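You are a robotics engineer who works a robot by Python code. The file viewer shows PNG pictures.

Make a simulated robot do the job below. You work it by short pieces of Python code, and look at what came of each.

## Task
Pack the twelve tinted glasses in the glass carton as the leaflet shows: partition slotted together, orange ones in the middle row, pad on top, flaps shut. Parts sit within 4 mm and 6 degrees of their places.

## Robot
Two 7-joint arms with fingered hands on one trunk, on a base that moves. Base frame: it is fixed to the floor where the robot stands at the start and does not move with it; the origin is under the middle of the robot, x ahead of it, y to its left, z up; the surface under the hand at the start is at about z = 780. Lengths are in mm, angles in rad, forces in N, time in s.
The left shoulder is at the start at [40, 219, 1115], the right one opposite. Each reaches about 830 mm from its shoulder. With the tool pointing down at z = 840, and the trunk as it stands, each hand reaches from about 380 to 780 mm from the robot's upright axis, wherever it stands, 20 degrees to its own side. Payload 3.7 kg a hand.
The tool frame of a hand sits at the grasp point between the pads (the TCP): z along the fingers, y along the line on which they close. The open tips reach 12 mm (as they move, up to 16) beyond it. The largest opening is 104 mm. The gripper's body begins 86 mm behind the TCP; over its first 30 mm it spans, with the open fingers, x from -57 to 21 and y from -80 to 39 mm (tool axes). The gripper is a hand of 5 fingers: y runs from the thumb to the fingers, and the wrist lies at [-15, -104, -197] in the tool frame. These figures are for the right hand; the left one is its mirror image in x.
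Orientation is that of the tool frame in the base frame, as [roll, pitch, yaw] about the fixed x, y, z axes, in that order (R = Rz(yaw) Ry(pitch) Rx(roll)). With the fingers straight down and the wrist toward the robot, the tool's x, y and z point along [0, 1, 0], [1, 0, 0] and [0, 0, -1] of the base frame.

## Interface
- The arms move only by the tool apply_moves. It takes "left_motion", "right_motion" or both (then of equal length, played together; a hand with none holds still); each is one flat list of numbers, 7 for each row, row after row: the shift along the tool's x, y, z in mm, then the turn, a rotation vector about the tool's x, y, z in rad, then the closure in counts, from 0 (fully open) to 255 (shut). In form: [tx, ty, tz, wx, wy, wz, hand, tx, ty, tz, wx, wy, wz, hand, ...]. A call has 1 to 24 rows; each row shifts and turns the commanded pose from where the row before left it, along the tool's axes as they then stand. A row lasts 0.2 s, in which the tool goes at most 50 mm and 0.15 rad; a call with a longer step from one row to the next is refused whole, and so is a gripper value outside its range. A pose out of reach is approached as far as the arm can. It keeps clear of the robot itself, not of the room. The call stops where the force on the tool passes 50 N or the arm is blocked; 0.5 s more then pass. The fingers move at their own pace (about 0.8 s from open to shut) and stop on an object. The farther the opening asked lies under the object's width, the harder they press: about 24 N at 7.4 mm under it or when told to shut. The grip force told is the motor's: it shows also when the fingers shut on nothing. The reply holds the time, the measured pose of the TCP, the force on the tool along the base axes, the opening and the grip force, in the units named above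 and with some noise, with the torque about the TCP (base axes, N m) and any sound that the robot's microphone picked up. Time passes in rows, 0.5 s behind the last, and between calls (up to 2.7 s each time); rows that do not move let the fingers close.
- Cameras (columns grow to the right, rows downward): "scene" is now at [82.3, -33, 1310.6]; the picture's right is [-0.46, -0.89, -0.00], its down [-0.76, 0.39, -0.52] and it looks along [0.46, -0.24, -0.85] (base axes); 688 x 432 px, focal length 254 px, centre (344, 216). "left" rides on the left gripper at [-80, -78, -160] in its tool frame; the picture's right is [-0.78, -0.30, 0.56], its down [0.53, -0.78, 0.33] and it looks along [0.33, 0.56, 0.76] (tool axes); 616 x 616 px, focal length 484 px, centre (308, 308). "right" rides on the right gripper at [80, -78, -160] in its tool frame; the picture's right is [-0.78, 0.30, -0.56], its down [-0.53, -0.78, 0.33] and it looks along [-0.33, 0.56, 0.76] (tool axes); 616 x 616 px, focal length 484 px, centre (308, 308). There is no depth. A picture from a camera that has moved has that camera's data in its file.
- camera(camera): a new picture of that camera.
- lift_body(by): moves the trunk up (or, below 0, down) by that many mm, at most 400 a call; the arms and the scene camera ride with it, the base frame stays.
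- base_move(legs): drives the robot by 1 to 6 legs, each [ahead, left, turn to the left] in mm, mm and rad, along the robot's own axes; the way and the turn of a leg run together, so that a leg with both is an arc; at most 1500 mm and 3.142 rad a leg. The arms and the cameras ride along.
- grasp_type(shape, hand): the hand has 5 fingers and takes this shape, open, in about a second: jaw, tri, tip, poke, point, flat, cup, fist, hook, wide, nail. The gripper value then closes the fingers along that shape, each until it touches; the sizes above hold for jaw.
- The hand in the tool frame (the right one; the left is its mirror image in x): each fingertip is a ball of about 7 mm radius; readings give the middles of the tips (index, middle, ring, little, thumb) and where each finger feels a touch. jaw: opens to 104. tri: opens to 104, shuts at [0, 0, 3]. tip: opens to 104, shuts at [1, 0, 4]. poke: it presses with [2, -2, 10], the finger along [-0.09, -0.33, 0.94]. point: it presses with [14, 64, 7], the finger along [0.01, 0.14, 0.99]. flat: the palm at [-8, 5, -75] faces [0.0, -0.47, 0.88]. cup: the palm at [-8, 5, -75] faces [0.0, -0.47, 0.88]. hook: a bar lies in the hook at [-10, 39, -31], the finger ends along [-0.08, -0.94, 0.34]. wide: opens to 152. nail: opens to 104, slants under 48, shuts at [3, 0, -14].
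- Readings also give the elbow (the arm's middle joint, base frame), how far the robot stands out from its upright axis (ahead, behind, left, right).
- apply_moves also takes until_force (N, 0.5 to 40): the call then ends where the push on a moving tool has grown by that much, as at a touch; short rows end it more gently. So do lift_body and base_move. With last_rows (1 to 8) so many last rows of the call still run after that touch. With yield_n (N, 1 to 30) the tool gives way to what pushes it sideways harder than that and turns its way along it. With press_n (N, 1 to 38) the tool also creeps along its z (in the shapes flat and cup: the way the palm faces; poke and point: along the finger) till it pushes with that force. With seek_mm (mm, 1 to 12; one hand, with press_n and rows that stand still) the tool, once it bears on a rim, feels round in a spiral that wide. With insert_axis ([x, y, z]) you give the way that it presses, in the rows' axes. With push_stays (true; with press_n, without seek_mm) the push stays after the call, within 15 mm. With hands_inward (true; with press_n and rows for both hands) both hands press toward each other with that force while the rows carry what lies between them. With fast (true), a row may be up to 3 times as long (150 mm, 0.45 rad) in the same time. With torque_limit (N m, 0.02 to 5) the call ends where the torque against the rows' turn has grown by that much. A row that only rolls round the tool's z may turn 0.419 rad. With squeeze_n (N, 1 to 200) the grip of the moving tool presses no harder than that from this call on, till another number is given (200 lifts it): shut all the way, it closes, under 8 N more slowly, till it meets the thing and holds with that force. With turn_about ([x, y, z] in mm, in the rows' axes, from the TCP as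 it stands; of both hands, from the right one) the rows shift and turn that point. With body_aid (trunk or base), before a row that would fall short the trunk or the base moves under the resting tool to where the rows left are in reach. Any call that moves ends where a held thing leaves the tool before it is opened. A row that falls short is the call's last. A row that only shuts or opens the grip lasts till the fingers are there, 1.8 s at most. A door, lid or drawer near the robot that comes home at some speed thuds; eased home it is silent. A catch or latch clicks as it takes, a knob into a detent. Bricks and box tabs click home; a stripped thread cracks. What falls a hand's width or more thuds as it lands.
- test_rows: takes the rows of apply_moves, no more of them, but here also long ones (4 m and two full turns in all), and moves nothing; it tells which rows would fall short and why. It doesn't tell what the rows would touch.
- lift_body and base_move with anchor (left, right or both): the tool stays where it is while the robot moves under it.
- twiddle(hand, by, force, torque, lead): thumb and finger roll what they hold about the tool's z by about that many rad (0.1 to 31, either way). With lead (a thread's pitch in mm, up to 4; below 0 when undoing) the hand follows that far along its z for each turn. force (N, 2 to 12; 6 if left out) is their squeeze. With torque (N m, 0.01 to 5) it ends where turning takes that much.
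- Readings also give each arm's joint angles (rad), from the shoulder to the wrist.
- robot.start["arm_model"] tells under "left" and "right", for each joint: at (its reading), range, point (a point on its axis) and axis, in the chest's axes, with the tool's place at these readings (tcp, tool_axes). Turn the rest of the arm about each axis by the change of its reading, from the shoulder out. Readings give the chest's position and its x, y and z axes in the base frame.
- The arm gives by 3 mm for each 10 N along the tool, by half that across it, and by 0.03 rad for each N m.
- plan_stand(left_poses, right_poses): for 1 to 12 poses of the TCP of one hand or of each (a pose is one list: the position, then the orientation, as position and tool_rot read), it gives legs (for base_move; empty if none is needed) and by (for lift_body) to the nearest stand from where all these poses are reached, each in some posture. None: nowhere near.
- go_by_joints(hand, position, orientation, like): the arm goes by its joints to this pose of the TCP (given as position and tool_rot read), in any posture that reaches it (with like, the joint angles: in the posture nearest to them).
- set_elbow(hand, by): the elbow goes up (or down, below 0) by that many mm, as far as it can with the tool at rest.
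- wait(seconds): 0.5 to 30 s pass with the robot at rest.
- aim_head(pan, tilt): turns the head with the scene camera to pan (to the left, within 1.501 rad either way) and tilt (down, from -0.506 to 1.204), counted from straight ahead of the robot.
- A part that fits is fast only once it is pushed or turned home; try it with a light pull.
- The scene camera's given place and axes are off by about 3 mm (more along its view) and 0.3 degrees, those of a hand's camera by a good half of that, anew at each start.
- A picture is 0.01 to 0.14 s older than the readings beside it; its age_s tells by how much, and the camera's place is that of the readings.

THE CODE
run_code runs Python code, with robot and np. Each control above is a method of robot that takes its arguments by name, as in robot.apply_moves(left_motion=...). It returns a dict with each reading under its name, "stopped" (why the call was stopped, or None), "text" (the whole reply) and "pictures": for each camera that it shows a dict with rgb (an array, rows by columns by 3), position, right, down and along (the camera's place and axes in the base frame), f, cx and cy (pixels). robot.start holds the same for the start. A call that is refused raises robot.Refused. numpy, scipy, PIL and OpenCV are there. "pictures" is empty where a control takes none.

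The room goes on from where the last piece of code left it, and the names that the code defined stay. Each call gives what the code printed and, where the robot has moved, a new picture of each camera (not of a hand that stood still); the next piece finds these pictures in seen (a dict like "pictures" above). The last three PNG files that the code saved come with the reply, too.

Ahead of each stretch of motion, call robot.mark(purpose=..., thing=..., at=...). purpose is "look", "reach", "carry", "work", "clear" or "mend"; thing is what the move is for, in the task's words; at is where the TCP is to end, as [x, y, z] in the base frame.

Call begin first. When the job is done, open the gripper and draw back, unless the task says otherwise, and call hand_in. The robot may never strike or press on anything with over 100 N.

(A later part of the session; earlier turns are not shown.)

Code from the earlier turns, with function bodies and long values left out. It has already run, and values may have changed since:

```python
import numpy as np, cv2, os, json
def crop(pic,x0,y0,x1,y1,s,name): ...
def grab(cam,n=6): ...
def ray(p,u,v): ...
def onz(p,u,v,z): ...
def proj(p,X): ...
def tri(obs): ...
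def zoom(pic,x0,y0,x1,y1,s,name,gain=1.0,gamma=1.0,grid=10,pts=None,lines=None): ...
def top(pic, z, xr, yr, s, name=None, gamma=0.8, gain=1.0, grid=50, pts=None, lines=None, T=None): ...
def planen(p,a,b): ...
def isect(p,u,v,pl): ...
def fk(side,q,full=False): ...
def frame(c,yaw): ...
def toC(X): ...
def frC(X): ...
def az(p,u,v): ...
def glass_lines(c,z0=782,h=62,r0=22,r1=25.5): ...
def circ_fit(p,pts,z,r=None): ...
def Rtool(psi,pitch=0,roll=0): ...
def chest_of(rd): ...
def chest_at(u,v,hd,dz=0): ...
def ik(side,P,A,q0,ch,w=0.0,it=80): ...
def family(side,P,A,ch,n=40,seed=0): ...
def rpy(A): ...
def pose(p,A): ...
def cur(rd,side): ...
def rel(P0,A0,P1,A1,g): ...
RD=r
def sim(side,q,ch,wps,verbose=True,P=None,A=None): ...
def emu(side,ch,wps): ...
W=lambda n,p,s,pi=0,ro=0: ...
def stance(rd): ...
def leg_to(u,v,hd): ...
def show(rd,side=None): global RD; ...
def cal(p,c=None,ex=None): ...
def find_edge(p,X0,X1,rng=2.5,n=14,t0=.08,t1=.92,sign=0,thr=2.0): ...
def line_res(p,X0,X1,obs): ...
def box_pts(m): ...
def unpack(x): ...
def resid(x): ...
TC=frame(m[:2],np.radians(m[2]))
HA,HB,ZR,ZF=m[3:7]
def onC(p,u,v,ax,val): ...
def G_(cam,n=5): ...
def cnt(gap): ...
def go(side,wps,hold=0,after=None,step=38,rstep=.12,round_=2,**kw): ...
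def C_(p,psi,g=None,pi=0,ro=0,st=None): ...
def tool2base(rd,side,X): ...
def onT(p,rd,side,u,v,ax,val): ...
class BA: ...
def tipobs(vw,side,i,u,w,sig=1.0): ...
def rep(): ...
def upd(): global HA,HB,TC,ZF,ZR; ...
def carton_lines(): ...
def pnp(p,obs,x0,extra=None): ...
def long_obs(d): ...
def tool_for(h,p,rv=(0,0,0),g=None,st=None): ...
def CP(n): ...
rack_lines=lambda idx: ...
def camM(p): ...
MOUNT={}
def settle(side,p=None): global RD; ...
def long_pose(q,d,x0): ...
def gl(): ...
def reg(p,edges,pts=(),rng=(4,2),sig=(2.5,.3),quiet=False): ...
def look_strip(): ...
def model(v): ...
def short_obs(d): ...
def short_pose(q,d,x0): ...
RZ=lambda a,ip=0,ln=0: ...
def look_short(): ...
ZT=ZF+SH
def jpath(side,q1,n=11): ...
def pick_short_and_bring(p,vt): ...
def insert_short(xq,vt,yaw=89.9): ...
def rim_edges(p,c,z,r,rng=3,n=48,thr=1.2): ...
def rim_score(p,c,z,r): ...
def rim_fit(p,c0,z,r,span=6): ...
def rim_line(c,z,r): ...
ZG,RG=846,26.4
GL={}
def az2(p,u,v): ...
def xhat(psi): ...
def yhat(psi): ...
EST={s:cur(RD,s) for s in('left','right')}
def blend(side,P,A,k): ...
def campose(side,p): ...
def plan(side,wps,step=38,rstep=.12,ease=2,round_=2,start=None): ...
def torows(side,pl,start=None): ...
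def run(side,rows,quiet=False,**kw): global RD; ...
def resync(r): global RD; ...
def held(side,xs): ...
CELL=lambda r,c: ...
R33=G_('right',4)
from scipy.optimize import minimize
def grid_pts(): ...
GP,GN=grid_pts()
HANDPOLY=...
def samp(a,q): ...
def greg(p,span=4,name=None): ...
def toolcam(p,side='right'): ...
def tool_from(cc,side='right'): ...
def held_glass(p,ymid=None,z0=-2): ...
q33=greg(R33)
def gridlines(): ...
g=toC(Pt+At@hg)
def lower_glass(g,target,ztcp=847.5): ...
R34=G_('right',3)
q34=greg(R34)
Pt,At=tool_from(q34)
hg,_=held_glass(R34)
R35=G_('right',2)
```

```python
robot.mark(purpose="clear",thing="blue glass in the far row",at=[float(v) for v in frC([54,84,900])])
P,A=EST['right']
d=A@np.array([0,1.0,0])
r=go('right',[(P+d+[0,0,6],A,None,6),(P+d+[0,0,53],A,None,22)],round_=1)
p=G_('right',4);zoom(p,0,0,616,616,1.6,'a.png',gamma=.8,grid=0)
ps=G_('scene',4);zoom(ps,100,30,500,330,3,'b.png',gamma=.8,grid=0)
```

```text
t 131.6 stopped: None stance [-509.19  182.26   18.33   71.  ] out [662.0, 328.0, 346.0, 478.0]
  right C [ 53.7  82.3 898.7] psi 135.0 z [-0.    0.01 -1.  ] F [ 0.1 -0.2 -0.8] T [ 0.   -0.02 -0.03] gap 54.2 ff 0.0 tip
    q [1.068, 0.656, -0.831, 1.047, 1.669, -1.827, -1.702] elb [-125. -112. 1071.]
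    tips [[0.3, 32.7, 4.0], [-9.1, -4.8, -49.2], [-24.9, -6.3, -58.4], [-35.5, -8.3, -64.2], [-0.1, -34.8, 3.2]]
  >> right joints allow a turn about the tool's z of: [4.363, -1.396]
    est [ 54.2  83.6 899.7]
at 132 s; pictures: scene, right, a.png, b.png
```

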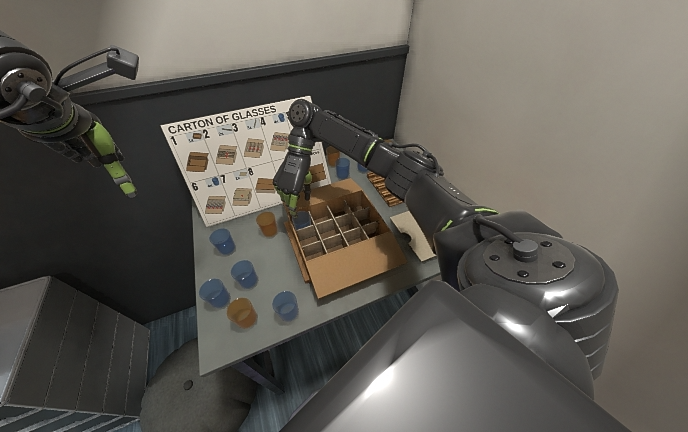

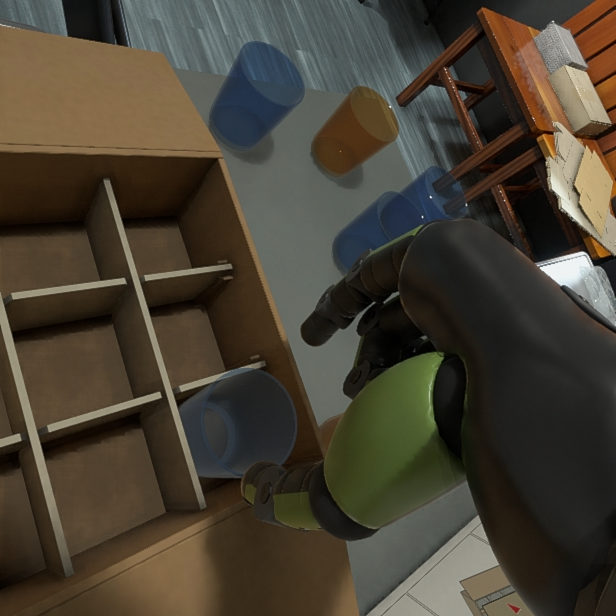

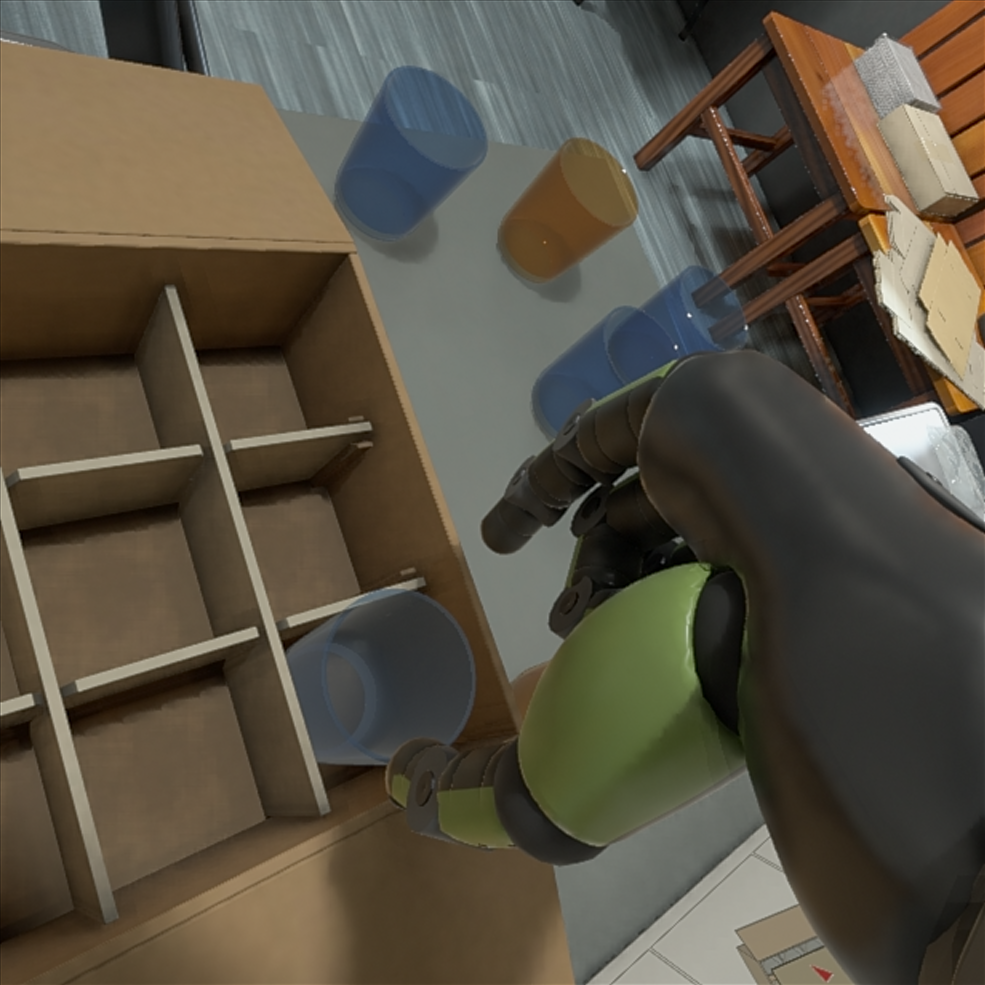

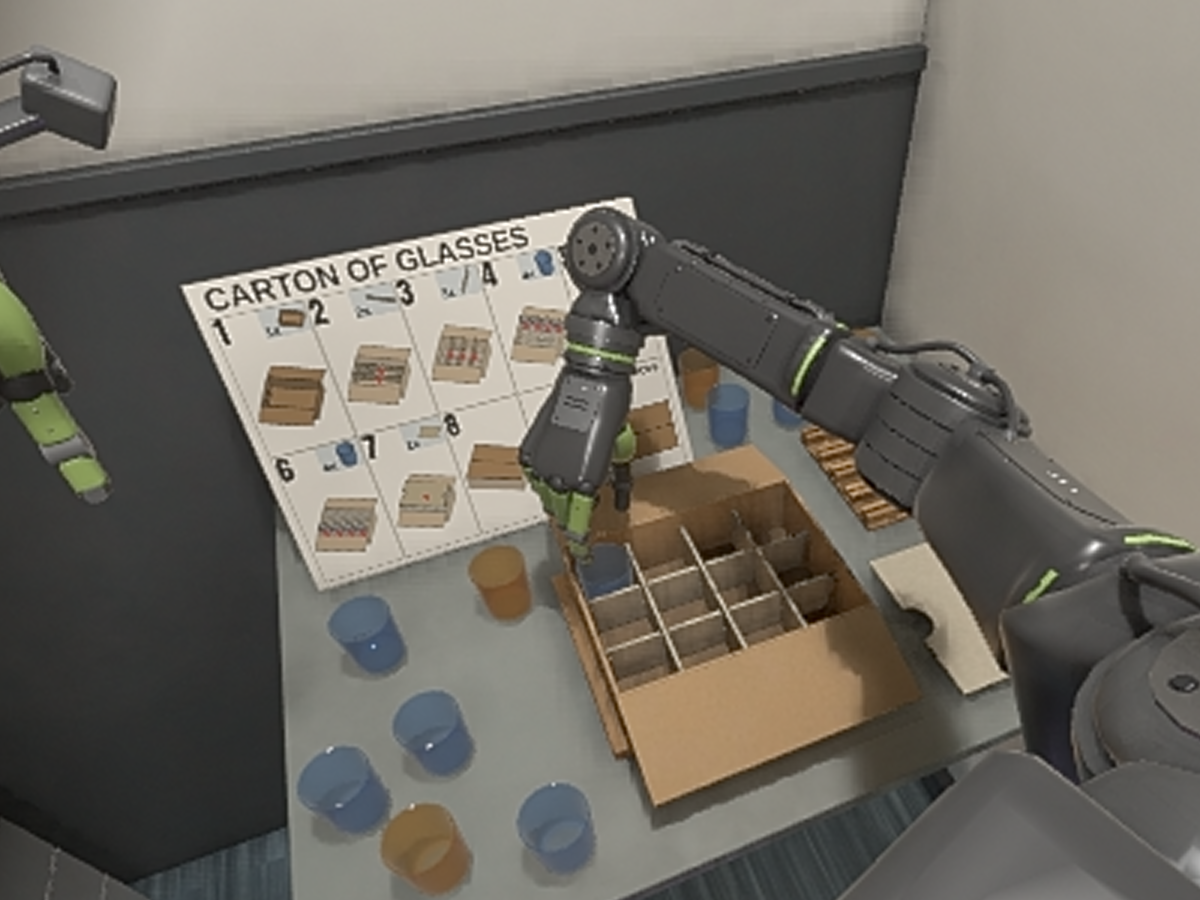

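```python
cc=greg(p)
Pt,At=tool_from(cc);print(toC(Pt),toC(EST['right'][0]))
print(rim_fit(cc,CELL(1,3),848.3,RG,5),CELL(1,3))
q=np.array(RD['right_joint angles'])
ch=chest_of(RD)
q1=sim('right',q,ch,[W('up',[45,40,950],110),W('pre',[31,-131,965],37)])
chB=chest_at(-428,138,26,71)
pp,aa=fk('right',q1);print(toC(chB[1]@pp+chB[0]))
def seq(g,psip,cell,psic): 
    return [W('h',[g[0],g[1],935],psip),W('pick',[g[0],g[1],845],psip),W('up',[g[0],g[1],935],psip),W('over',[cell[0],cell[1],935],psic),W('set',[cell[0],cell[1],847],psic),W('up',[cell[0],cell[1],920],psic)]
qq=sim('right',q1,chB,seq(GL['B1'],40,CELL(1,0),45)+seq(GL['B2'],30,CELL(1,1),58)+seq(GL['B3'],0,CELL(1,2),56)+seq(GL['O1'],20,CELL(0,0),33)+seq(GL['O2'],0,CELL(0,1),45))
print(leg_to(-428,138,26))
```

```text
greg n 147 score 0.51 e [-2.75  1.   -2.21  0.02 -0.12  0.1 ]
[ 50.31  83.99 897.31] [ 54.23  83.63 899.71]
(array([54.9, 89.1]), np.float64(4.019380705707671)) [58.65 88.35]
up         [ 0.97  0.9  -0.69  1.35  1.75 -1.67 -1.26] elb [-159. -185. 1080.] vmin -185 err 0.0 marg 0.20
pre        [ 0.41  1.75 -0.64  1.8   1.87 -0.69 -0.3 ] elb [-308. -311. 1232.] vmin -311 err 0.0 marg 0.38
[ 149.9  -100.3   966.92]
h          [ 0.61  1.28 -0.48  1.31  1.55 -1.05 -0.41] elb [-101. -279. 1114.] vmin -322 err 0.0 marg 0.78
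pick       [ 0.49  1.18 -0.51  1.21  1.55 -0.88 -0.52] elb [-102. -267. 1080.] vmin -278 err 0.0 marg 1.00
up         [ 0.61  1.28 -0.49  1.31  1.55 -1.05 -0.41] elb [-101. -279. 1114.] vmin -279 err 0.0 marg 0.96
over       [ 0.27  2.03 -0.84  2.15  1.84 -0.26 -0.18] elb [-190. -311. 1312.] vmin -321 err 0.0 marg 0.36
set        [ 0.13  1.81 -0.87  2.05  1.18 -0.17  0.32] elb [-157. -318. 1248.] vmin -318 err 0.1 marg 0.38
up         [ 0.17  2.03 -0.81  2.14  1.81 -0.19 -0.15] elb [-178. -306. 1313.] vmin -313 err 0.0 marg 0.37
h          [ 0.51  1.38 -0.44  1.18  1.66 -0.98 -0.46] elb [-118. -297. 1135.] vmin -322 err 0.0 marg 0.44
pick       [ 0.41  1.26 -0.47  1.06  1.68 -0.83 -0.58] elb [-114. -283. 1096.] vmin -296 err 0.0 marg 1.03
up         [ 0.51  1.38 -0.44  1.18  1.66 -0.98 -0.46] elb [-118. -297. 1135.] vmin -297 err 0.0 marg 1.03
over       [ 0.18  1.86 -0.59  2.14  1.78 -0.45 -0.24] elb [-162. -315. 1268.] vmin -321 err 0.0 marg 0.38
set        [ 0.02  1.64 -0.59  2.04  1.45 -0.39 -0.13] elb [-144. -318. 1197.] vmin -318 err 0.0 marg 0.39
up         [ 0.12  1.84 -0.57  2.13  1.73 -0.42 -0.22] elb [-156. -314. 1262.] vmin -318 err 0.0 marg 0.39
h          [ 1.    1.01 -0.42  0.67  0.95 -1.06 -0.12] elb [ -40. -208. 1106.] vmin -317 err 0.1 marg 0.43
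pick       [ 0.95  0.9  -0.4   0.43  0.99 -0.85 -0.27] elb [ -33. -182. 1082.] vmin -206 err 0.0 marg 0.40
up         [ 1.    1.01 -0.42  0.67  0.95 -1.06 -0.12] elb [ -40. -208. 1106.] vmin -208 err 0.0 marg 0.48
over       [ 0.03  1.47 -0.16  2.19  1.32 -0.88  0.14] elb [-141. -315. 1150.] vmin -317 err 0.0 marg 0.32
set        [-0.03  1.28 -0.3   2.09  1.11 -0.8   0.08] elb [-151. -305. 1089.] vmin -313 err 0.0 marg 0.34
up         [ 0.01  1.44 -0.19  2.18  1.28 -0.87  0.14] elb [-142. -314. 1140.] vmin -314 err 0.0 marg 0.34
h          [ 0.89  0.96 -0.41  0.98  1.05 -1.15 -0.19] elb [ -44. -201. 1081.] vmin -313 err 0.0 marg 0.39
pick       [ 0.77  0.88 -0.4   0.84  1.07 -0.96 -0.28] elb [ -50. -187. 1050.] vmin -200 err 0.0 marg 0.81
up         [ 0.89  0.96 -0.41  0.98  1.05 -1.15 -0.19] elb [ -44. -201. 1081.] vmin -201 err 0.0 marg 0.84
over       [ 0.51  2.12 -1.12  2.42  0.86 -0.32  0.9 ] elb [-234. -321. 1320.] vmin -321 err 0.0 marg 0.09
set        [ 0.76  1.85 -1.54  2.31  0.39 -0.4   1.14] elb [-205. -340. 1237.] vmin -340 err 0.0 marg 0.11
up         [ 0.58  2.06 -1.2   2.41  0.8  -0.36  0.91] elb [-231. -329. 1300.] vmin -340 err 0.0 marg 0.10
h          [-1.12  2.32 -0.67  0.87  1.06  0.65  1.95] elb [ -18. -171. 1262.] vmin -326 err 0.1 marg 0.03
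pick       [-1.12  2.03 -0.08  0.94  0.29  0.29  2.17] elb [ -65. -253. 1220.] vmin -253 err 25.7 marg 0.03
up         [-0.92  2.06 -0.17  0.87 -0.01  0.49  2.46] elb [ -59. -237. 1258.] vmin -243 err 13.6 marg 0.03
over       [-0.14  2.28 -0.62  2.43 -0.28 -0.2   2.13] elb [-151. -244. 1380.] vmin -266 err 0.0 marg 0.09
set        [-0.51  2.03 -0.45  2.31 -0.33 -0.38  2.01] elb [ -99. -263. 1294.] vmin -263 err 0.0 marg 0.10
up         [-0.19  2.24 -0.6   2.42 -0.29 -0.24  2.12] elb [-139. -247. 1367.] vmin -259 err 0.0 marg 0.10
[58.5306457552473, -71.67557505090959, 0.13386105252508695]
at 132 s; pictures: none, as the robot has not moved
```

```python
def ring(c,z,r,n=48):
    th=np.linspace(0,2*np.pi,n,endpoint=False);return frC(np.stack([c[0]+r*np.cos(th),c[1]+r*np.sin(th),np.full_like(th,z)],1))
for z in (846,847,848,849,850):print(z,rim_fit(cc,CELL(1,3),z,RG,5))
c=np.array([54.9,89.1])
zoom(cc,140,330,340,530,5,'a.png',gamma=.7,grid=0,pts=np.r_[ring(c,848.3,RG,24),ring(c,787,21.3,24)],lines=gridlines())
zoom(cc,140,330,340,530,5,'b.png',gamma=.7,grid=0)
```

```text
846 (array([54.4, 91.6]), np.float64(4.04886553081073))
847 (array([54.65, 89.6 ]), np.float64(4.01286005888093))
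848 (array([54.9, 89.1]), np.float64(4.009437215872527))
849 (array([54.9 , 88.85]), np.float64(4.007244585067789))
850 (array([54.65, 88.35]), np.float64(4.011716122601076))
at 132 s; pictures: a.png, b.png
```

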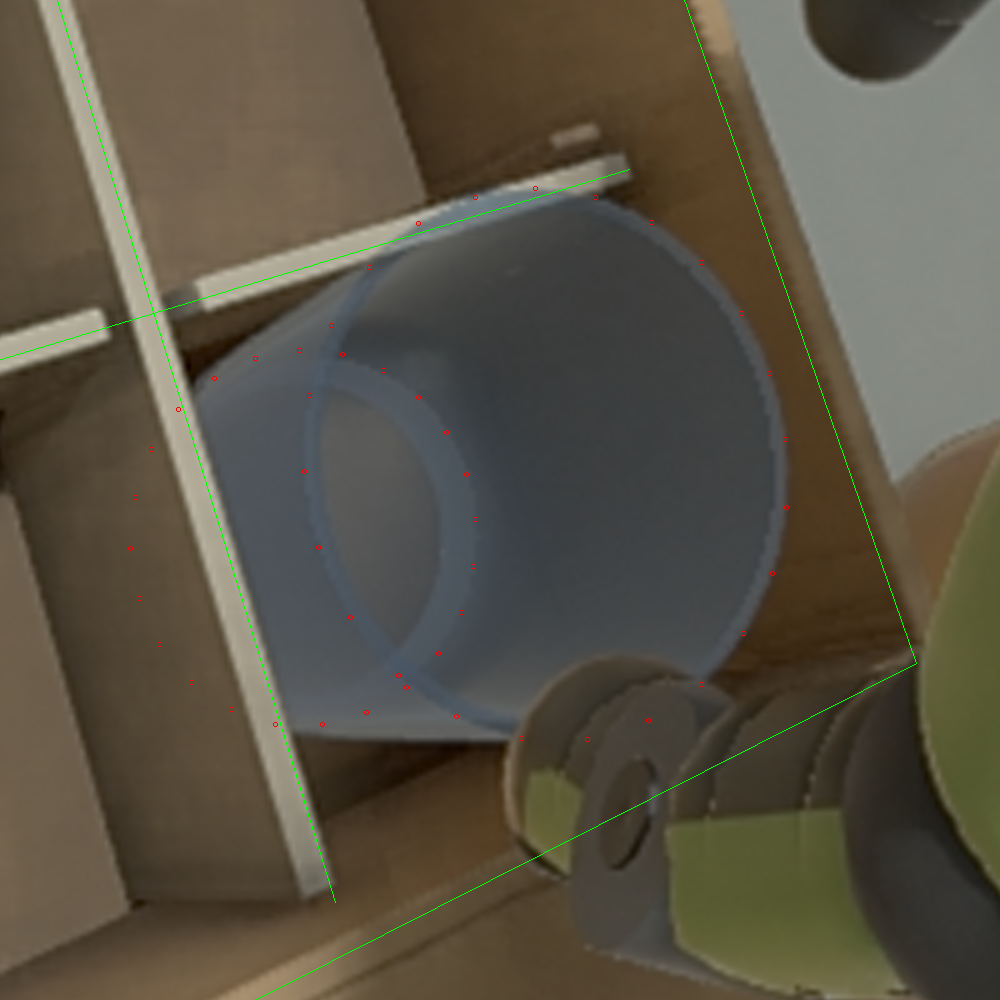

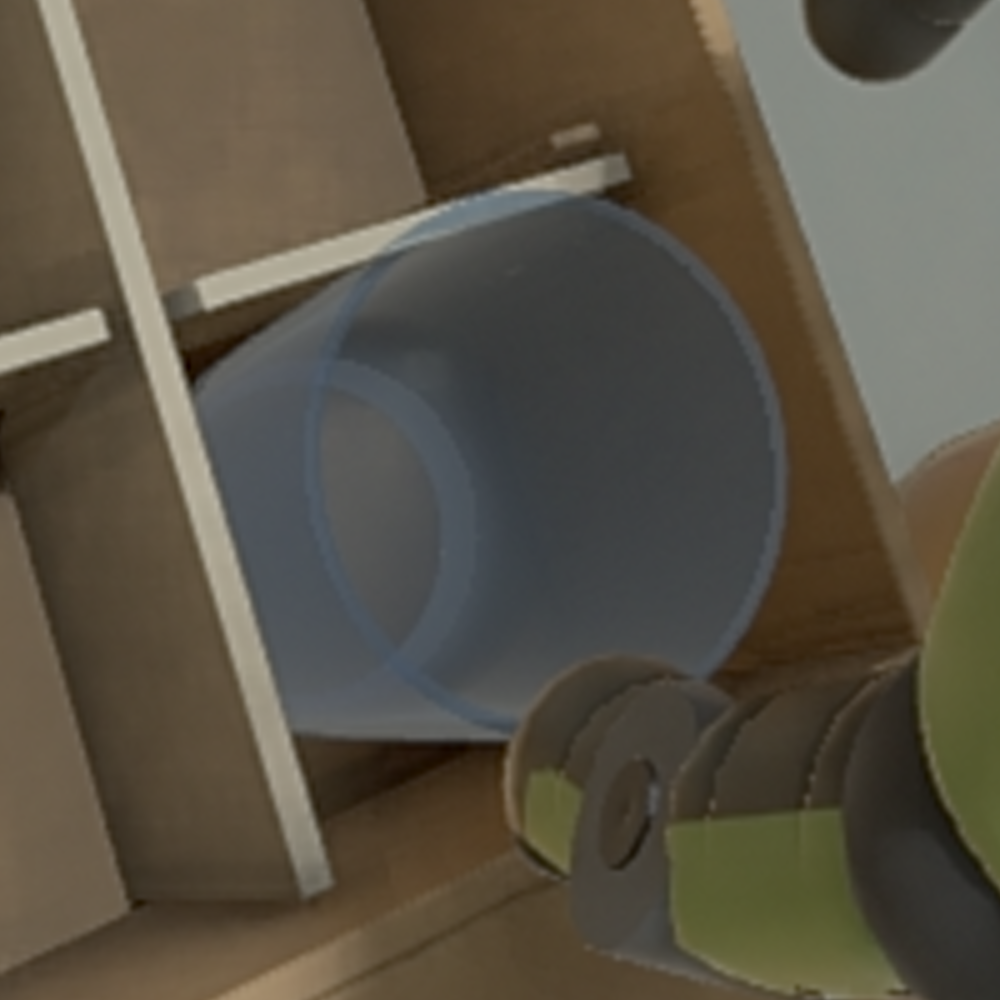

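```python
def seq(g,psip,cell,psic,zc=928): 
    return [W('h',[g[0],g[1],zc-20],psip),W('pick',[g[0],g[1],845],psip),W('up',[g[0],g[1],zc],psip),W('over',[cell[0],cell[1],zc],psic),W('set',[cell[0],cell[1],847],psic),W('up',[cell[0],cell[1],890],psic)]
allw=[W('via',[150,-20,930],85)]+seq(GL['B1'],22,CELL(1,0),45)+seq(GL['B2'],30,CELL(1,1),58)+seq(GL['B3'],0,CELL(1,2),56)+seq(GL['O1'],20,CELL(0,0),33)+seq(GL['O2'],0,CELL(0,1),45)
for st in [(-428,138,26,71),(-440,130,26,71)]:
    print(st);qq=sim('right',q,chest_at(*st),allw)
```

```text
(-428, 138, 26, 71)
via        [ 0.63  1.25 -0.56  1.54  1.82 -1.26 -0.95] elb [ -97. -274. 1107.] vmin -274 err 0.0 marg 0.21
h          [ 0.58  1.33 -0.62  1.45  1.31 -0.88  0.11] elb [-109. -289. 1123.] vmin -293 err 0.0 marg 0.80
pick       [ 0.5   1.26 -0.66  1.37  1.28 -0.75  0.09] elb [-108. -280. 1099.] vmin -287 err 0.0 marg 1.08
up         [ 0.61  1.35 -0.6   1.46  1.32 -0.93  0.11] elb [-109. -290. 1129.] vmin -290 err 0.0 marg 1.05
over       [ 0.42  1.96 -0.94  2.15  1.7  -0.33 -0.09] elb [-196. -324. 1288.] vmin -325 err 0.0 marg 0.37
set        [ 0.33  1.78 -1.03  2.05  1.25 -0.23  0.21] elb [-166. -325. 1236.] vmin -325 err 0.0 marg 0.38
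up         [ 0.32  1.89 -0.95  2.11  1.5  -0.25  0.05] elb [-178. -323. 1270.] vmin -325 err 0.0 marg 0.40
h          [ 0.61  1.4  -0.68  1.15  1.76 -0.87 -0.5 ] elb [-116. -297. 1140.] vmin -326 err 0.0 marg 0.47
pick       [ 0.54  1.31 -0.7   1.06  1.8  -0.76 -0.6 ] elb [-110. -286. 1113.] vmin -295 err 0.0 marg 1.03
up         [ 0.65  1.42 -0.67  1.17  1.74 -0.91 -0.47] elb [-117. -299. 1146.] vmin -299 err 0.0 marg 1.06
over       [ 0.43  1.77 -0.78  2.13  1.67 -0.54 -0.2 ] elb [-167. -326. 1237.] vmin -326 err 0.0 marg 0.38
set        [ 0.33  1.62 -0.87  2.04  1.44 -0.42 -0.14] elb [-148. -321. 1190.] vmin -325 err 0.0 marg 0.39
up         [ 0.37  1.71 -0.83  2.1   1.56 -0.48 -0.16] elb [-157. -324. 1217.] vmin -324 err 0.0 marg 0.42
h          [ 1.02  1.04 -0.67  0.63  1.14 -0.94 -0.1 ] elb [ -42. -213. 1110.] vmin -324 err 0.0 marg 0.46
pick       [ 0.99  0.94 -0.65  0.43  1.19 -0.81 -0.24] elb [ -33. -188. 1090.] vmin -209 err 0.0 marg 0.40
up         [ 1.05  1.06 -0.68  0.66  1.13 -0.99 -0.09] elb [ -42. -216. 1117.] vmin -216 err 0.0 marg 0.47
over       [ 0.49  1.53 -0.7   2.18  1.32 -0.78  0.17] elb [-136. -314. 1171.] vmin -318 err 0.0 marg 0.33
set        [ 0.37  1.42 -0.8   2.09  1.11 -0.64  0.2 ] elb [-130. -305. 1135.] vmin -313 err 0.0 marg 0.34
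up         [ 0.43  1.49 -0.75  2.15  1.22 -0.71  0.19] elb [-133. -311. 1156.] vmin -311 err 0.0 marg 0.37
h          [ 0.93  1.03 -0.68  0.95  1.22 -1.   -0.16] elb [ -47. -213. 1094.] vmin -310 err 0.0 marg 0.42
pick       [ 0.85  0.96 -0.68  0.84  1.25 -0.87 -0.23] elb [ -48. -200. 1071.] vmin -211 err 0.0 marg 0.81
up         [ 0.97  1.04 -0.68  0.97  1.22 -1.04 -0.14] elb [ -46. -215. 1101.] vmin -215 err 0.0 marg 0.84
over       [ 0.61  2.08 -1.19  2.42  0.88 -0.37  0.83] elb [-237. -330. 1303.] vmin -330 err 0.0 marg 0.10
set        [ 0.82  1.85 -1.59  2.31  0.42 -0.41  1.09] elb [-208. -342. 1233.] vmin -342 err 0.0 marg 0.11
up         [ 0.72  1.96 -1.39  2.37  0.67 -0.4   0.94] elb [-225. -339. 1266.] vmin -341 err 0.0 marg 0.14
h          [ 0.67  1.31 -0.58  0.84  1.44 -0.88 -0.15] elb [-101. -283. 1124.] vmin -338 err 0.1 marg 0.19
pick       [ 0.62  1.21 -0.58  0.72  1.47 -0.77 -0.25] elb [ -93. -267. 1096.] vmin -280 err 0.0 marg 0.68
up         [ 0.71  1.33 -0.58  0.86  1.42 -0.92 -0.14] elb [-102. -285. 1132.] vmin -285 err 0.0 marg 0.72
over       [ 0.44  1.94 -0.93  2.42  1.   -0.44  0.67] elb [-194. -325. 1281.] vmin -325 err 0.0 marg 0.09
set        [ 0.48  1.72 -1.19  2.31  0.55 -0.44  0.9 ] elb [-166. -328. 1216.] vmin -329 err 0.0 marg 0.11
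up         [ 0.47  1.83 -1.07  2.38  0.78 -0.45  0.77] elb [-181. -329. 1248.] vmin -329 err 0.0 marg 0.13
(-440, 130, 26, 71)
via        [ 0.68  1.19 -0.57  1.49  1.78 -1.29 -0.95] elb [ -98. -269. 1098.] vmin -269 err 0.0 marg 0.21
h          [ 0.64  1.27 -0.62  1.4   1.28 -0.92  0.09] elb [-111. -285. 1112.] vmin -290 err 0.0 marg 0.76
pick       [ 0.56  1.21 -0.66  1.32  1.25 -0.78  0.06] elb [-111. -277. 1089.] vmin -284 err 0.0 marg 1.12
up         [ 0.67  1.29 -0.61  1.41  1.29 -0.97  0.09] elb [-111. -287. 1118.] vmin -287 err 0.0 marg 1.04
over       [ 0.41  1.91 -0.88  2.12  1.66 -0.38 -0.04] elb [-199. -332. 1275.] vmin -333 err 0.0 marg 0.40
set        [ 0.32  1.74 -0.97  2.02  1.29 -0.28  0.18] elb [-172. -332. 1224.] vmin -332 err 0.0 marg 0.41
up         [ 0.34  1.84 -0.91  2.08  1.49 -0.32  0.06] elb [-184. -332. 1255.] vmin -332 err 0.0 marg 0.43
h          [ 0.66  1.33 -0.65  1.1   1.68 -0.92 -0.49] elb [-117. -294. 1127.] vmin -333 err 0.0 marg 0.50
pick       [ 0.58  1.25 -0.66  1.01  1.72 -0.81 -0.59] elb [-113. -283. 1101.] vmin -292 err 0.0 marg 0.97
up         [ 0.69  1.35 -0.64  1.12  1.67 -0.96 -0.47] elb [-118. -296. 1134.] vmin -296 err 0.0 marg 1.01
over       [ 0.43  1.71 -0.74  2.09  1.64 -0.61 -0.17] elb [-170. -332. 1219.] vmin -332 err 0.0 marg 0.42
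set        [ 0.34  1.57 -0.84  2.    1.44 -0.48 -0.14] elb [-155. -326. 1175.] vmin -331 err 0.0 marg 0.43
up         [ 0.39  1.65 -0.79  2.06  1.54 -0.54 -0.15] elb [-162. -330. 1200.] vmin -330 err 0.0 marg 0.45
h          [ 1.11  0.97 -0.68  0.5   1.12 -0.93 -0.16] elb [ -39. -200. 1115.] vmin -330 err 0.0 marg 0.47
pick       [ 1.16  0.82 -0.64  0.13  1.18 -0.77 -0.43] elb [ -20. -156. 1111.] vmin -194 err 1.1 marg 0.10
up         [ 1.14  0.99 -0.69  0.54  1.1  -0.98 -0.14] elb [ -40. -205. 1122.] vmin -205 err 0.0 marg 0.27
over       [ 0.53  1.46 -0.69  2.14  1.32 -0.84  0.15] elb [-139. -315. 1154.] vmin -320 err 0.1 marg 0.37
set        [ 0.41  1.37 -0.79  2.05  1.13 -0.69  0.17] elb [-136. -307. 1121.] vmin -314 err 0.0 marg 0.39
up         [ 0.47  1.43 -0.74  2.1   1.22 -0.77  0.16] elb [-138. -312. 1140.] vmin -312 err 0.0 marg 0.41
h          [ 0.99  0.97 -0.69  0.86  1.2  -1.   -0.19] elb [ -48. -205. 1095.] vmin -311 err 0.0 marg 0.46
pick       [ 0.91  0.9  -0.69  0.74  1.23 -0.87 -0.28] elb [ -49. -189. 1072.] vmin -202 err 0.0 marg 0.71
up         [ 1.02  0.99 -0.69  0.89  1.19 -1.04 -0.18] elb [ -47. -207. 1102.] vmin -207 err 0.0 marg 0.75
over       [ 0.57  2.03 -1.12  2.39  0.91 -0.4   0.84] elb [-236. -337. 1296.] vmin -337 err 0.0 marg 0.12
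set        [ 0.72  1.82 -1.47  2.28  0.45 -0.42  1.1 ] elb [-206. -345. 1230.] vmin -346 err 0.0 marg 0.14
up         [ 0.66  1.92 -1.29  2.35  0.69 -0.42  0.94] elb [-223. -345. 1262.] vmin -346 err 0.0 marg 0.16
h          [ 0.77  1.26 -0.6   0.78  1.38 -0.9  -0.17] elb [-101. -279. 1119.] vmin -343 err 0.1 marg 0.22
pick       [ 0.71  1.16 -0.6   0.64  1.43 -0.79 -0.27] elb [ -93. -261. 1093.] vmin -276 err 0.0 marg 0.61
up         [ 0.8   1.28 -0.61  0.81  1.37 -0.95 -0.15] elb [-102. -281. 1127.] vmin -281 err 0.0 marg 0.66
over       [ 0.42  1.88 -0.87  2.39  1.04 -0.49  0.63] elb [-196. -334. 1267.] vmin -334 err 0.1 marg 0.12
set        [ 0.42  1.69 -1.08  2.28  0.62 -0.47  0.84] elb [-170. -333. 1207.] vmin -335 err 0.0 marg 0.14
up         [ 0.43  1.79 -0.98  2.35  0.84 -0.48  0.73] elb [-183. -335. 1238.] vmin -335 err 0.0 marg 0.16
at 132 s; pictures: none, as the robot has not moved
```

```python
pl=G_('left',4);zoom(pl,0,0,616,616,1.5,'a.png',gamma=.6,grid=50)
zoom(ps,120,280,400,432,4,'b.png',gamma=.5,grid=20)
zoom(p,0,0,300,150,4,'c.png',gamma=.5,grid=20)
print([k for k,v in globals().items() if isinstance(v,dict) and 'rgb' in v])
print(robot.start['text'][:2500])
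```

```text
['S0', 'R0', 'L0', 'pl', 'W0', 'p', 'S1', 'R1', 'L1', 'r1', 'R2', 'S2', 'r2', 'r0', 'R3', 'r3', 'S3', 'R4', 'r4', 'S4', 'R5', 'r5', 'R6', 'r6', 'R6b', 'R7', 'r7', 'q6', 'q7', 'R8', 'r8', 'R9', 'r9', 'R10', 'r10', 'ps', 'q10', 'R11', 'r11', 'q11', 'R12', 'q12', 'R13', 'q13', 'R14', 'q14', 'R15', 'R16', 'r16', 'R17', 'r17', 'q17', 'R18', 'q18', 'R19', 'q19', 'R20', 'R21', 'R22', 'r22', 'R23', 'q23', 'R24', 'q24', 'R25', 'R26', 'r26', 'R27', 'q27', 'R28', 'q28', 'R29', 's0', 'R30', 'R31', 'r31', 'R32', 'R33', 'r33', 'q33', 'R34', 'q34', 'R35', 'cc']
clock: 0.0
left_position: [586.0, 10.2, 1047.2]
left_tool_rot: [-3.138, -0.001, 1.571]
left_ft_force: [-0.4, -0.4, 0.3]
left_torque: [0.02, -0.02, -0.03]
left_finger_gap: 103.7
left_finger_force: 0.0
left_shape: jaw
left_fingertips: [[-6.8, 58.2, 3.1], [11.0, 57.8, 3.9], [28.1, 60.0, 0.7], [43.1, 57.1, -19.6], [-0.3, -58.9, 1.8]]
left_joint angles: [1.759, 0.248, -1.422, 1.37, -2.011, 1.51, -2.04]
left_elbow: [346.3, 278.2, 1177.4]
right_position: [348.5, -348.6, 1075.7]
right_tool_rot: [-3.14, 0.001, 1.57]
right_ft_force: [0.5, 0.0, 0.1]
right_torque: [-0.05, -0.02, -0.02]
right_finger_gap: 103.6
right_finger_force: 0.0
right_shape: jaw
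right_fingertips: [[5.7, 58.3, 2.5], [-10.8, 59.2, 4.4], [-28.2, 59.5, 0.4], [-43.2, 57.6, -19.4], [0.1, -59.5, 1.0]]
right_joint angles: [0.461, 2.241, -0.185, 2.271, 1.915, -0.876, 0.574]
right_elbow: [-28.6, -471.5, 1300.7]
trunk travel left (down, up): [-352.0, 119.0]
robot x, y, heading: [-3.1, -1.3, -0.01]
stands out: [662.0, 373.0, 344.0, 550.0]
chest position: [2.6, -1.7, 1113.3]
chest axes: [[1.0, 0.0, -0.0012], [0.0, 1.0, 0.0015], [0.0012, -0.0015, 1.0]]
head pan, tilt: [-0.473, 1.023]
at 132 s; pictures: a.png, b.png, c.png
```

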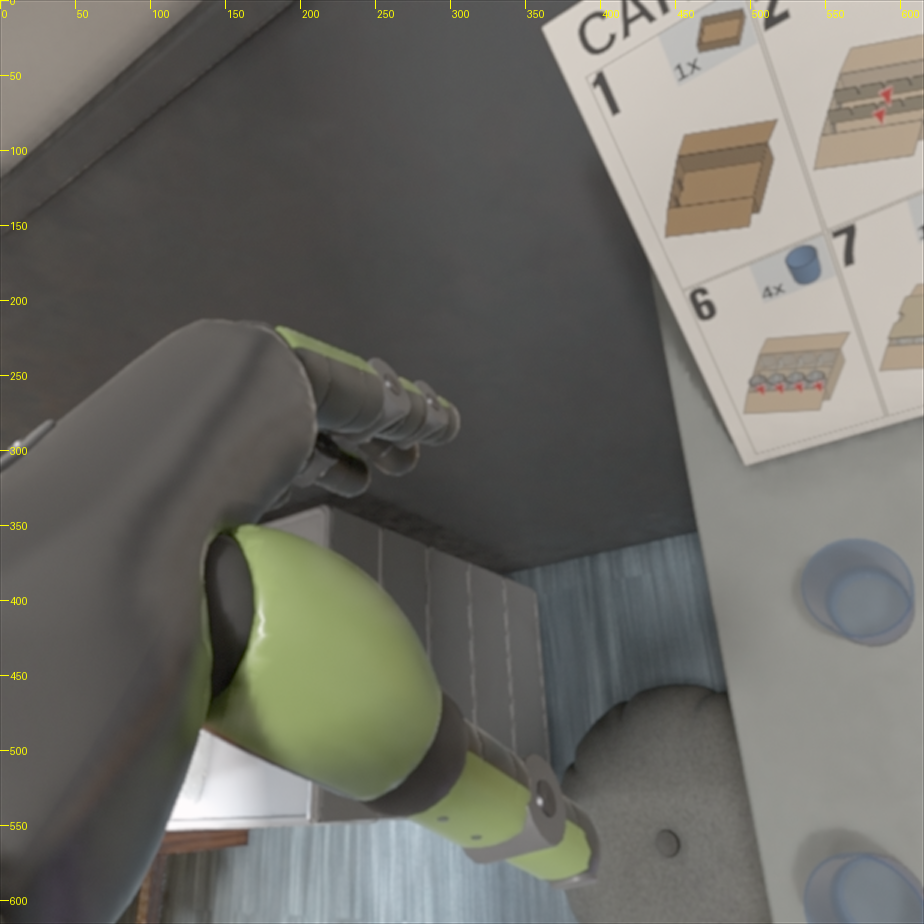

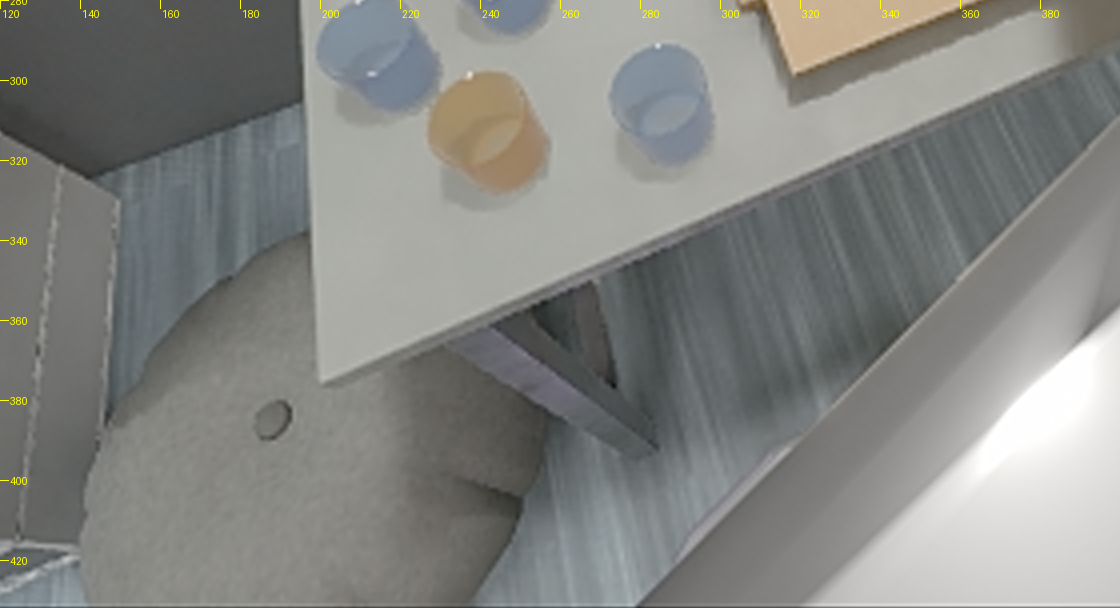

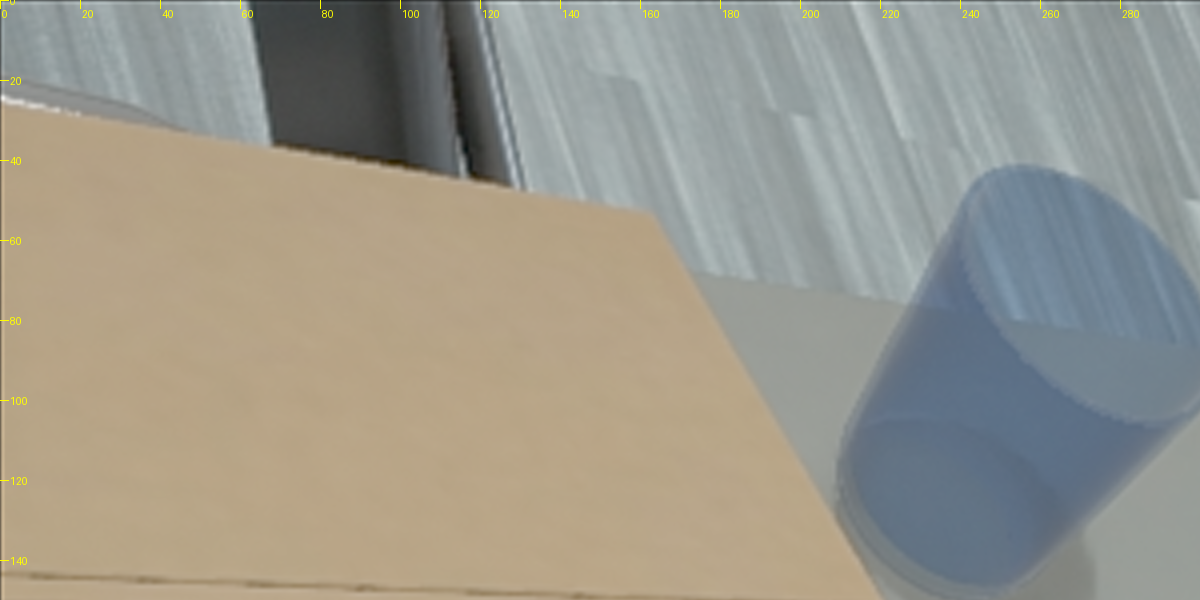

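```python
c_=cal(ps)
for px in [(284,392),(277,394),(256,400),(250,410)]:
    print(px,toC(onz(c_,px[0],px[1],0)).round(), toC(onz(c_,px[0],px[1],380)).round())
for k in ['R0','L0','R1','L1','R2','R3','R4','R5','R6','R7','R8','R9','R10','R11','R12','R13','R14','R15','R16','R17','R18','R19','R20','R21','R22','R23','R24','R25','R26','R27','R28','R29','R30','R31','R32','R33','R34','R35']:
    P_=globals()[k];print(k,toC(P_['position']).round(),(np.array(P_['along'])@TC[:3,:3]).round(2), stance(P_['rd']).round() if 'rd' in P_ else '')
```

```text
(284, 392) [-169.  354.    0.] [-237.  300.  380.]
(277, 394) [-164.  385.    0.] [-233.  323.  380.]
(256, 400) [-148.  476.    0.] [-222.  389.  380.]
(250, 410) [-174.  507.    0.] [-241.  412.  380.]
R0 [ -87. -106. 1235.] [ 0.6  -0.24 -0.76] 
L0 [ 117.  124. 1206.] [ 0.5   0.42 -0.76] 
R1 [-172.   11. 1236.] [ 0.63 -0.14 -0.76] 
L1 [  -8.  273. 1206.] [ 0.42  0.49 -0.76] 
R2 [  21. -176. 1055.] [ 0.56 -0.33 -0.76] [-512.  178.   18.    3.]
R3 [  16. -176.  994.] [ 0.58 -0.34 -0.74] [-513.  181.   18.    2.]
R4 [  18. -176.  998.] [ 0.56 -0.34 -0.76] [-511.  181.   18.    1.]
R5 [  18. -176. 1005.] [ 0.56 -0.33 -0.76] [-511.  179.   18.    1.]
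R6 [ -47.  109. 1070.] [ 0.55 -0.34 -0.76] [-512.  181.   18.    2.]
R7 [ -47.  121. 1031.] [ 0.55 -0.4  -0.73] [-512.  181.   18.    2.]
R8 [-47. 118. 984.] [ 0.56 -0.4  -0.72] [-512.  181.   18.    2.]
R9 [  88. -175. 1011.] [ 0.55 -0.34 -0.76] [-511.  180.   18.    0.]
R10 [-109.  108. 1075.] [ 0.56 -0.33 -0.76] [-512.  181.   18.    1.]
R11 [-112.  108. 1034.] [ 0.58 -0.33 -0.74] [-512.  181.   18.    1.]
R12 [-118.   88. 1060.] [ 0.6  -0.23 -0.76] [-512.  180.   18.    1.]
R13 [-116.   88. 1057.] [ 0.59 -0.25 -0.77] [-513.  180.   18.    1.]
R14 [-115.   97. 1038.] [ 0.6  -0.29 -0.75] [-512.  180.   18.    1.]
R15 [-116.  102.  990.] [ 0.59 -0.31 -0.74] [-513.  180.   18.    1.]
R16 [ -19. -207. 1010.] [ 0.55 -0.34 -0.76] [-511.  180.   18.    2.]
R17 [-101.    7. 1052.] [ 0.49  0.43 -0.76] [-512.  181.   18.    2.]
R18 [ -71.  -35. 1039.] [ 0.28  0.63 -0.72] [-512.  181.   18.    2.]
R19 [ -69.  -31. 1006.] [ 0.29  0.63 -0.72] [-511.  181.   18.   -1.]
R20 [-73. -33. 980.] [ 0.31  0.63 -0.71] [-510.  181.   18.   -2.]
R21 [ -77.  -24. 1060.] [ 0.37  0.53 -0.76] [-510.  181.   18.   -2.]
R22 [  53. -205. 1020.] [ 0.55 -0.33 -0.76] [-512.  180.   18.   -1.]
R23 [ -99.  -51. 1050.] [ 0.49  0.42 -0.76] [-510.  181.   18.   -2.]
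R24 [ -77.  -83. 1042.] [ 0.32  0.59 -0.74] [-510.  181.   18.   -2.]
R25 [-77. -84. 985.] [ 0.33  0.59 -0.74] [-510.  181.   18.   -2.]
R26 [ 123. -204. 1016.] [ 0.56 -0.33 -0.76] [-510.  180.   18.   -1.]
R27 [-100. -104. 1049.] [ 0.49  0.42 -0.76] [-511.  181.   18.   -1.]
R28 [ -75. -140. 1041.] [ 0.32  0.59 -0.74] [-512.  181.   18.   -1.]
R29 [ -72. -153.  981.] [ 0.31  0.63 -0.72] [-512.  181.   18.   -1.]
R30 [ -82.  -61. 1063.] [ 0.15  0.63 -0.76] [-510.  180.   18.    0.]
R31 [ -72.   65. 1032.] [-0.16  0.63 -0.76] [-510.  181.   18.   71.]
R32 [ -72.   66. 1004.] [-0.16  0.63 -0.76] [-510.  181.   18.   71.]
R33 [  52.  -28. 1078.] [-0.16  0.63 -0.76] [-509.  182.   18.   71.]
R34 [  53.  -28. 1008.] [-0.15  0.63 -0.76] [-509.  182.   18.   71.]
R35 [  52.  -28. 1006.] [-0.16  0.63 -0.76] [-510.  183.   18.   71.]
at 132 s; pictures: none, as the robot has not moved
```

```python
g=GL['B1'];robot.mark(purpose="reach",thing="blue glass",at=[float(v) for v in frC([g[0],g[1],845])])
r=robot.base_move(legs=[leg_to(-430,142,26)]);resync(r);show(r)
ps=G_('scene',4);zoom(cal(ps),150,30,550,330,3,'b.png',gamma=.8,grid=0,lines=gridlines(),pts=np.concatenate([ring(GL[k],ZG,RG,12) for k in GL if k!='B5']))
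```

```text
t 133.3 stopped: None stance [-428.55  141.59   26.19   69.4 ] out [663.0, 328.0, 345.0, 481.0]
  left C [  89.1  409.3 1116.7] psi 26.1 z [-0.  0. -1.] F [0.2 0.1 1. ] T [-0.01 -0.02 -0.02] gap 104.1 ff 0.1 jaw
    q [1.763, 0.251, -1.414, 1.379, -2.011, 1.522, -2.039] elb [-246.  543. 1246.]
    tips [[-6.8, 58.2, 3.1], [11.0, 57.8, 3.9], [28.1, 60.0, 0.7], [43.1, 57.1, -19.6], [-0.3, -58.9, 1.8]]
  right C [143.2 121.9 899.4] psi 142.8 z [-0.    0.01 -1.  ] F [-0.5 -0.5 -0.2] T [-0.01 -0.01  0.  ] gap 53.7 ff 0.0 tip
    q [1.087, 0.665, -0.871, 1.047, 1.698, -1.812, -1.7] elb [  -8.  -98. 1075.]
    tips [[0.3, 32.7, 4.0], [-8.8, -4.1, -47.1], [-24.6, -6.9, -54.8], [-36.2, -8.0, -62.2], [-0.1, -34.8, 3.2]]
at 133 s; pictures: scene, right, left, b.png
```

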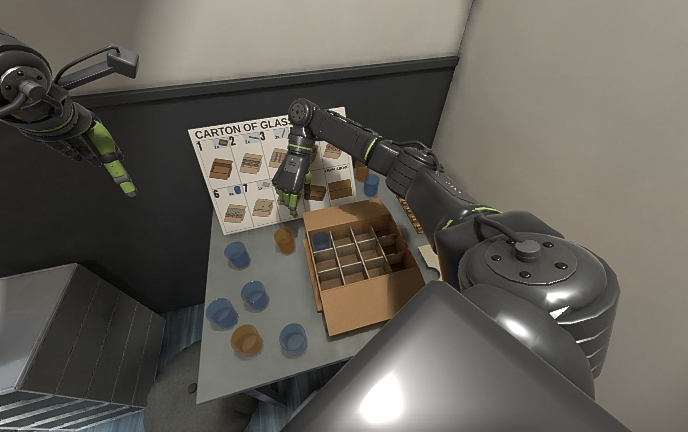

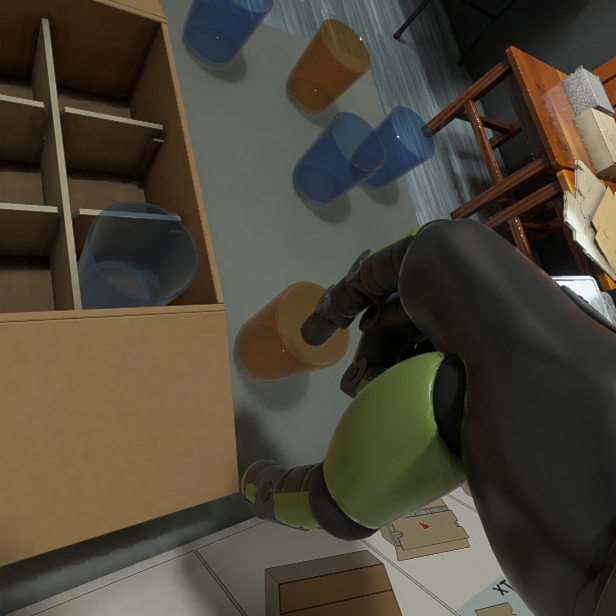

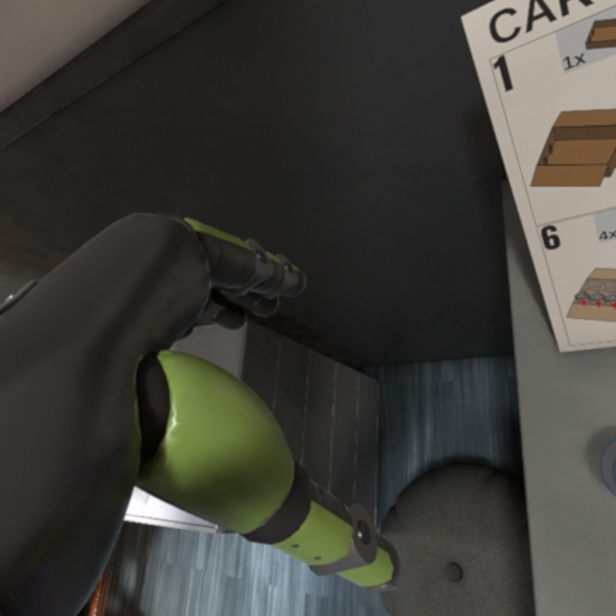

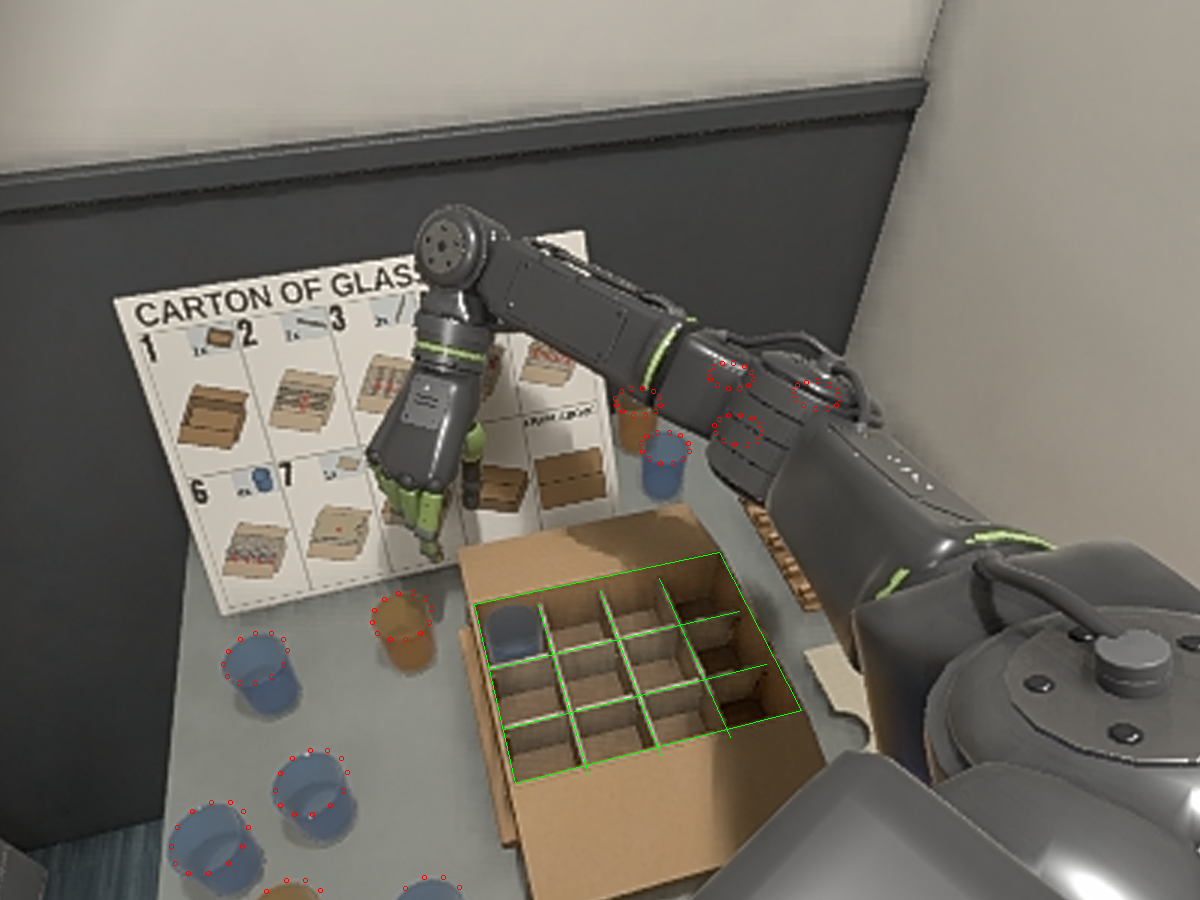

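```python
HP=np.array([(0,48,0),(0,-52,0),(24,70,-60),(-58,70,-60),(24,74,-100),(-58,60,-110),(24,-68,-60),(-20,-68,-60),(21,-80,-100),(-57,-80,-100)]+[(80+a,-78+b,-160+c) for a in(-28,28) for b in(-28,28) for c in (-30,15)]+[(-15+a,-104+b,-197) for a in(-50,50) for b in(-50,50)],float)
def clear(pl):
    m=[1e9,1e9,1e9]
    for w in pl:
        X=toC(HP@w[1].T+w[0])
        du=(205+(np.minimum(X[:,2],1056)-784)*123/272-X[:,0]);dv=np.maximum(-56-X[:,1],X[:,1]-360);dz=X[:,2]-1056
        d=np.maximum(np.maximum(du*.91,dv),dz)
        m=[min(m[0],d.min()),min(m[1],(418-X[:,0]).min()),min(m[2],(X[:,1]+437).min())]
    return 'leaflet %.0f backwall %.0f rightwall %.0f'%tuple(m)
def pickpose(name,psi,off=4.5): return GL[name]+off*xhat(psi)
t=pickpose('B1',22)
wps=[C_([140,0,922],85,cnt(62)),C_([200,-118,918],34,cnt(68)),C_([t[0],t[1],900],22,cnt(68)),C_([t[0],t[1],872],22,cnt(68),st=14)]
pl=plan('right',wps);print(len(pl),clear(pl))
qq=sim('right',np.array(RD['right_joint angles']),chest_of(RD),[(str(i),w[0],w[1]) for i,w in enumerate(wps)])
```

```text
22 leaflet 9 backwall 82 rightwall 183
0          [ 0.66  1.27 -0.63  1.6   1.82 -1.19 -0.9 ] elb [ -96. -271. 1109.] vmin -271 err 0.0 marg 0.23
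1          [ 0.47  1.55 -0.67  1.61  1.62 -0.73 -0.12] elb [-138. -311. 1174.] vmin -311 err 0.0 marg 0.86
2          [ 0.58  1.34 -0.64  1.45  1.32 -0.85  0.12] elb [-110. -286. 1123.] vmin -305 err 0.0 marg 0.95
3          [ 0.55  1.32 -0.66  1.42  1.3  -0.79  0.11] elb [-109. -282. 1113.] vmin -284 err 0.0 marg 1.08
at 133 s; pictures: none, as the robot has not moved
```

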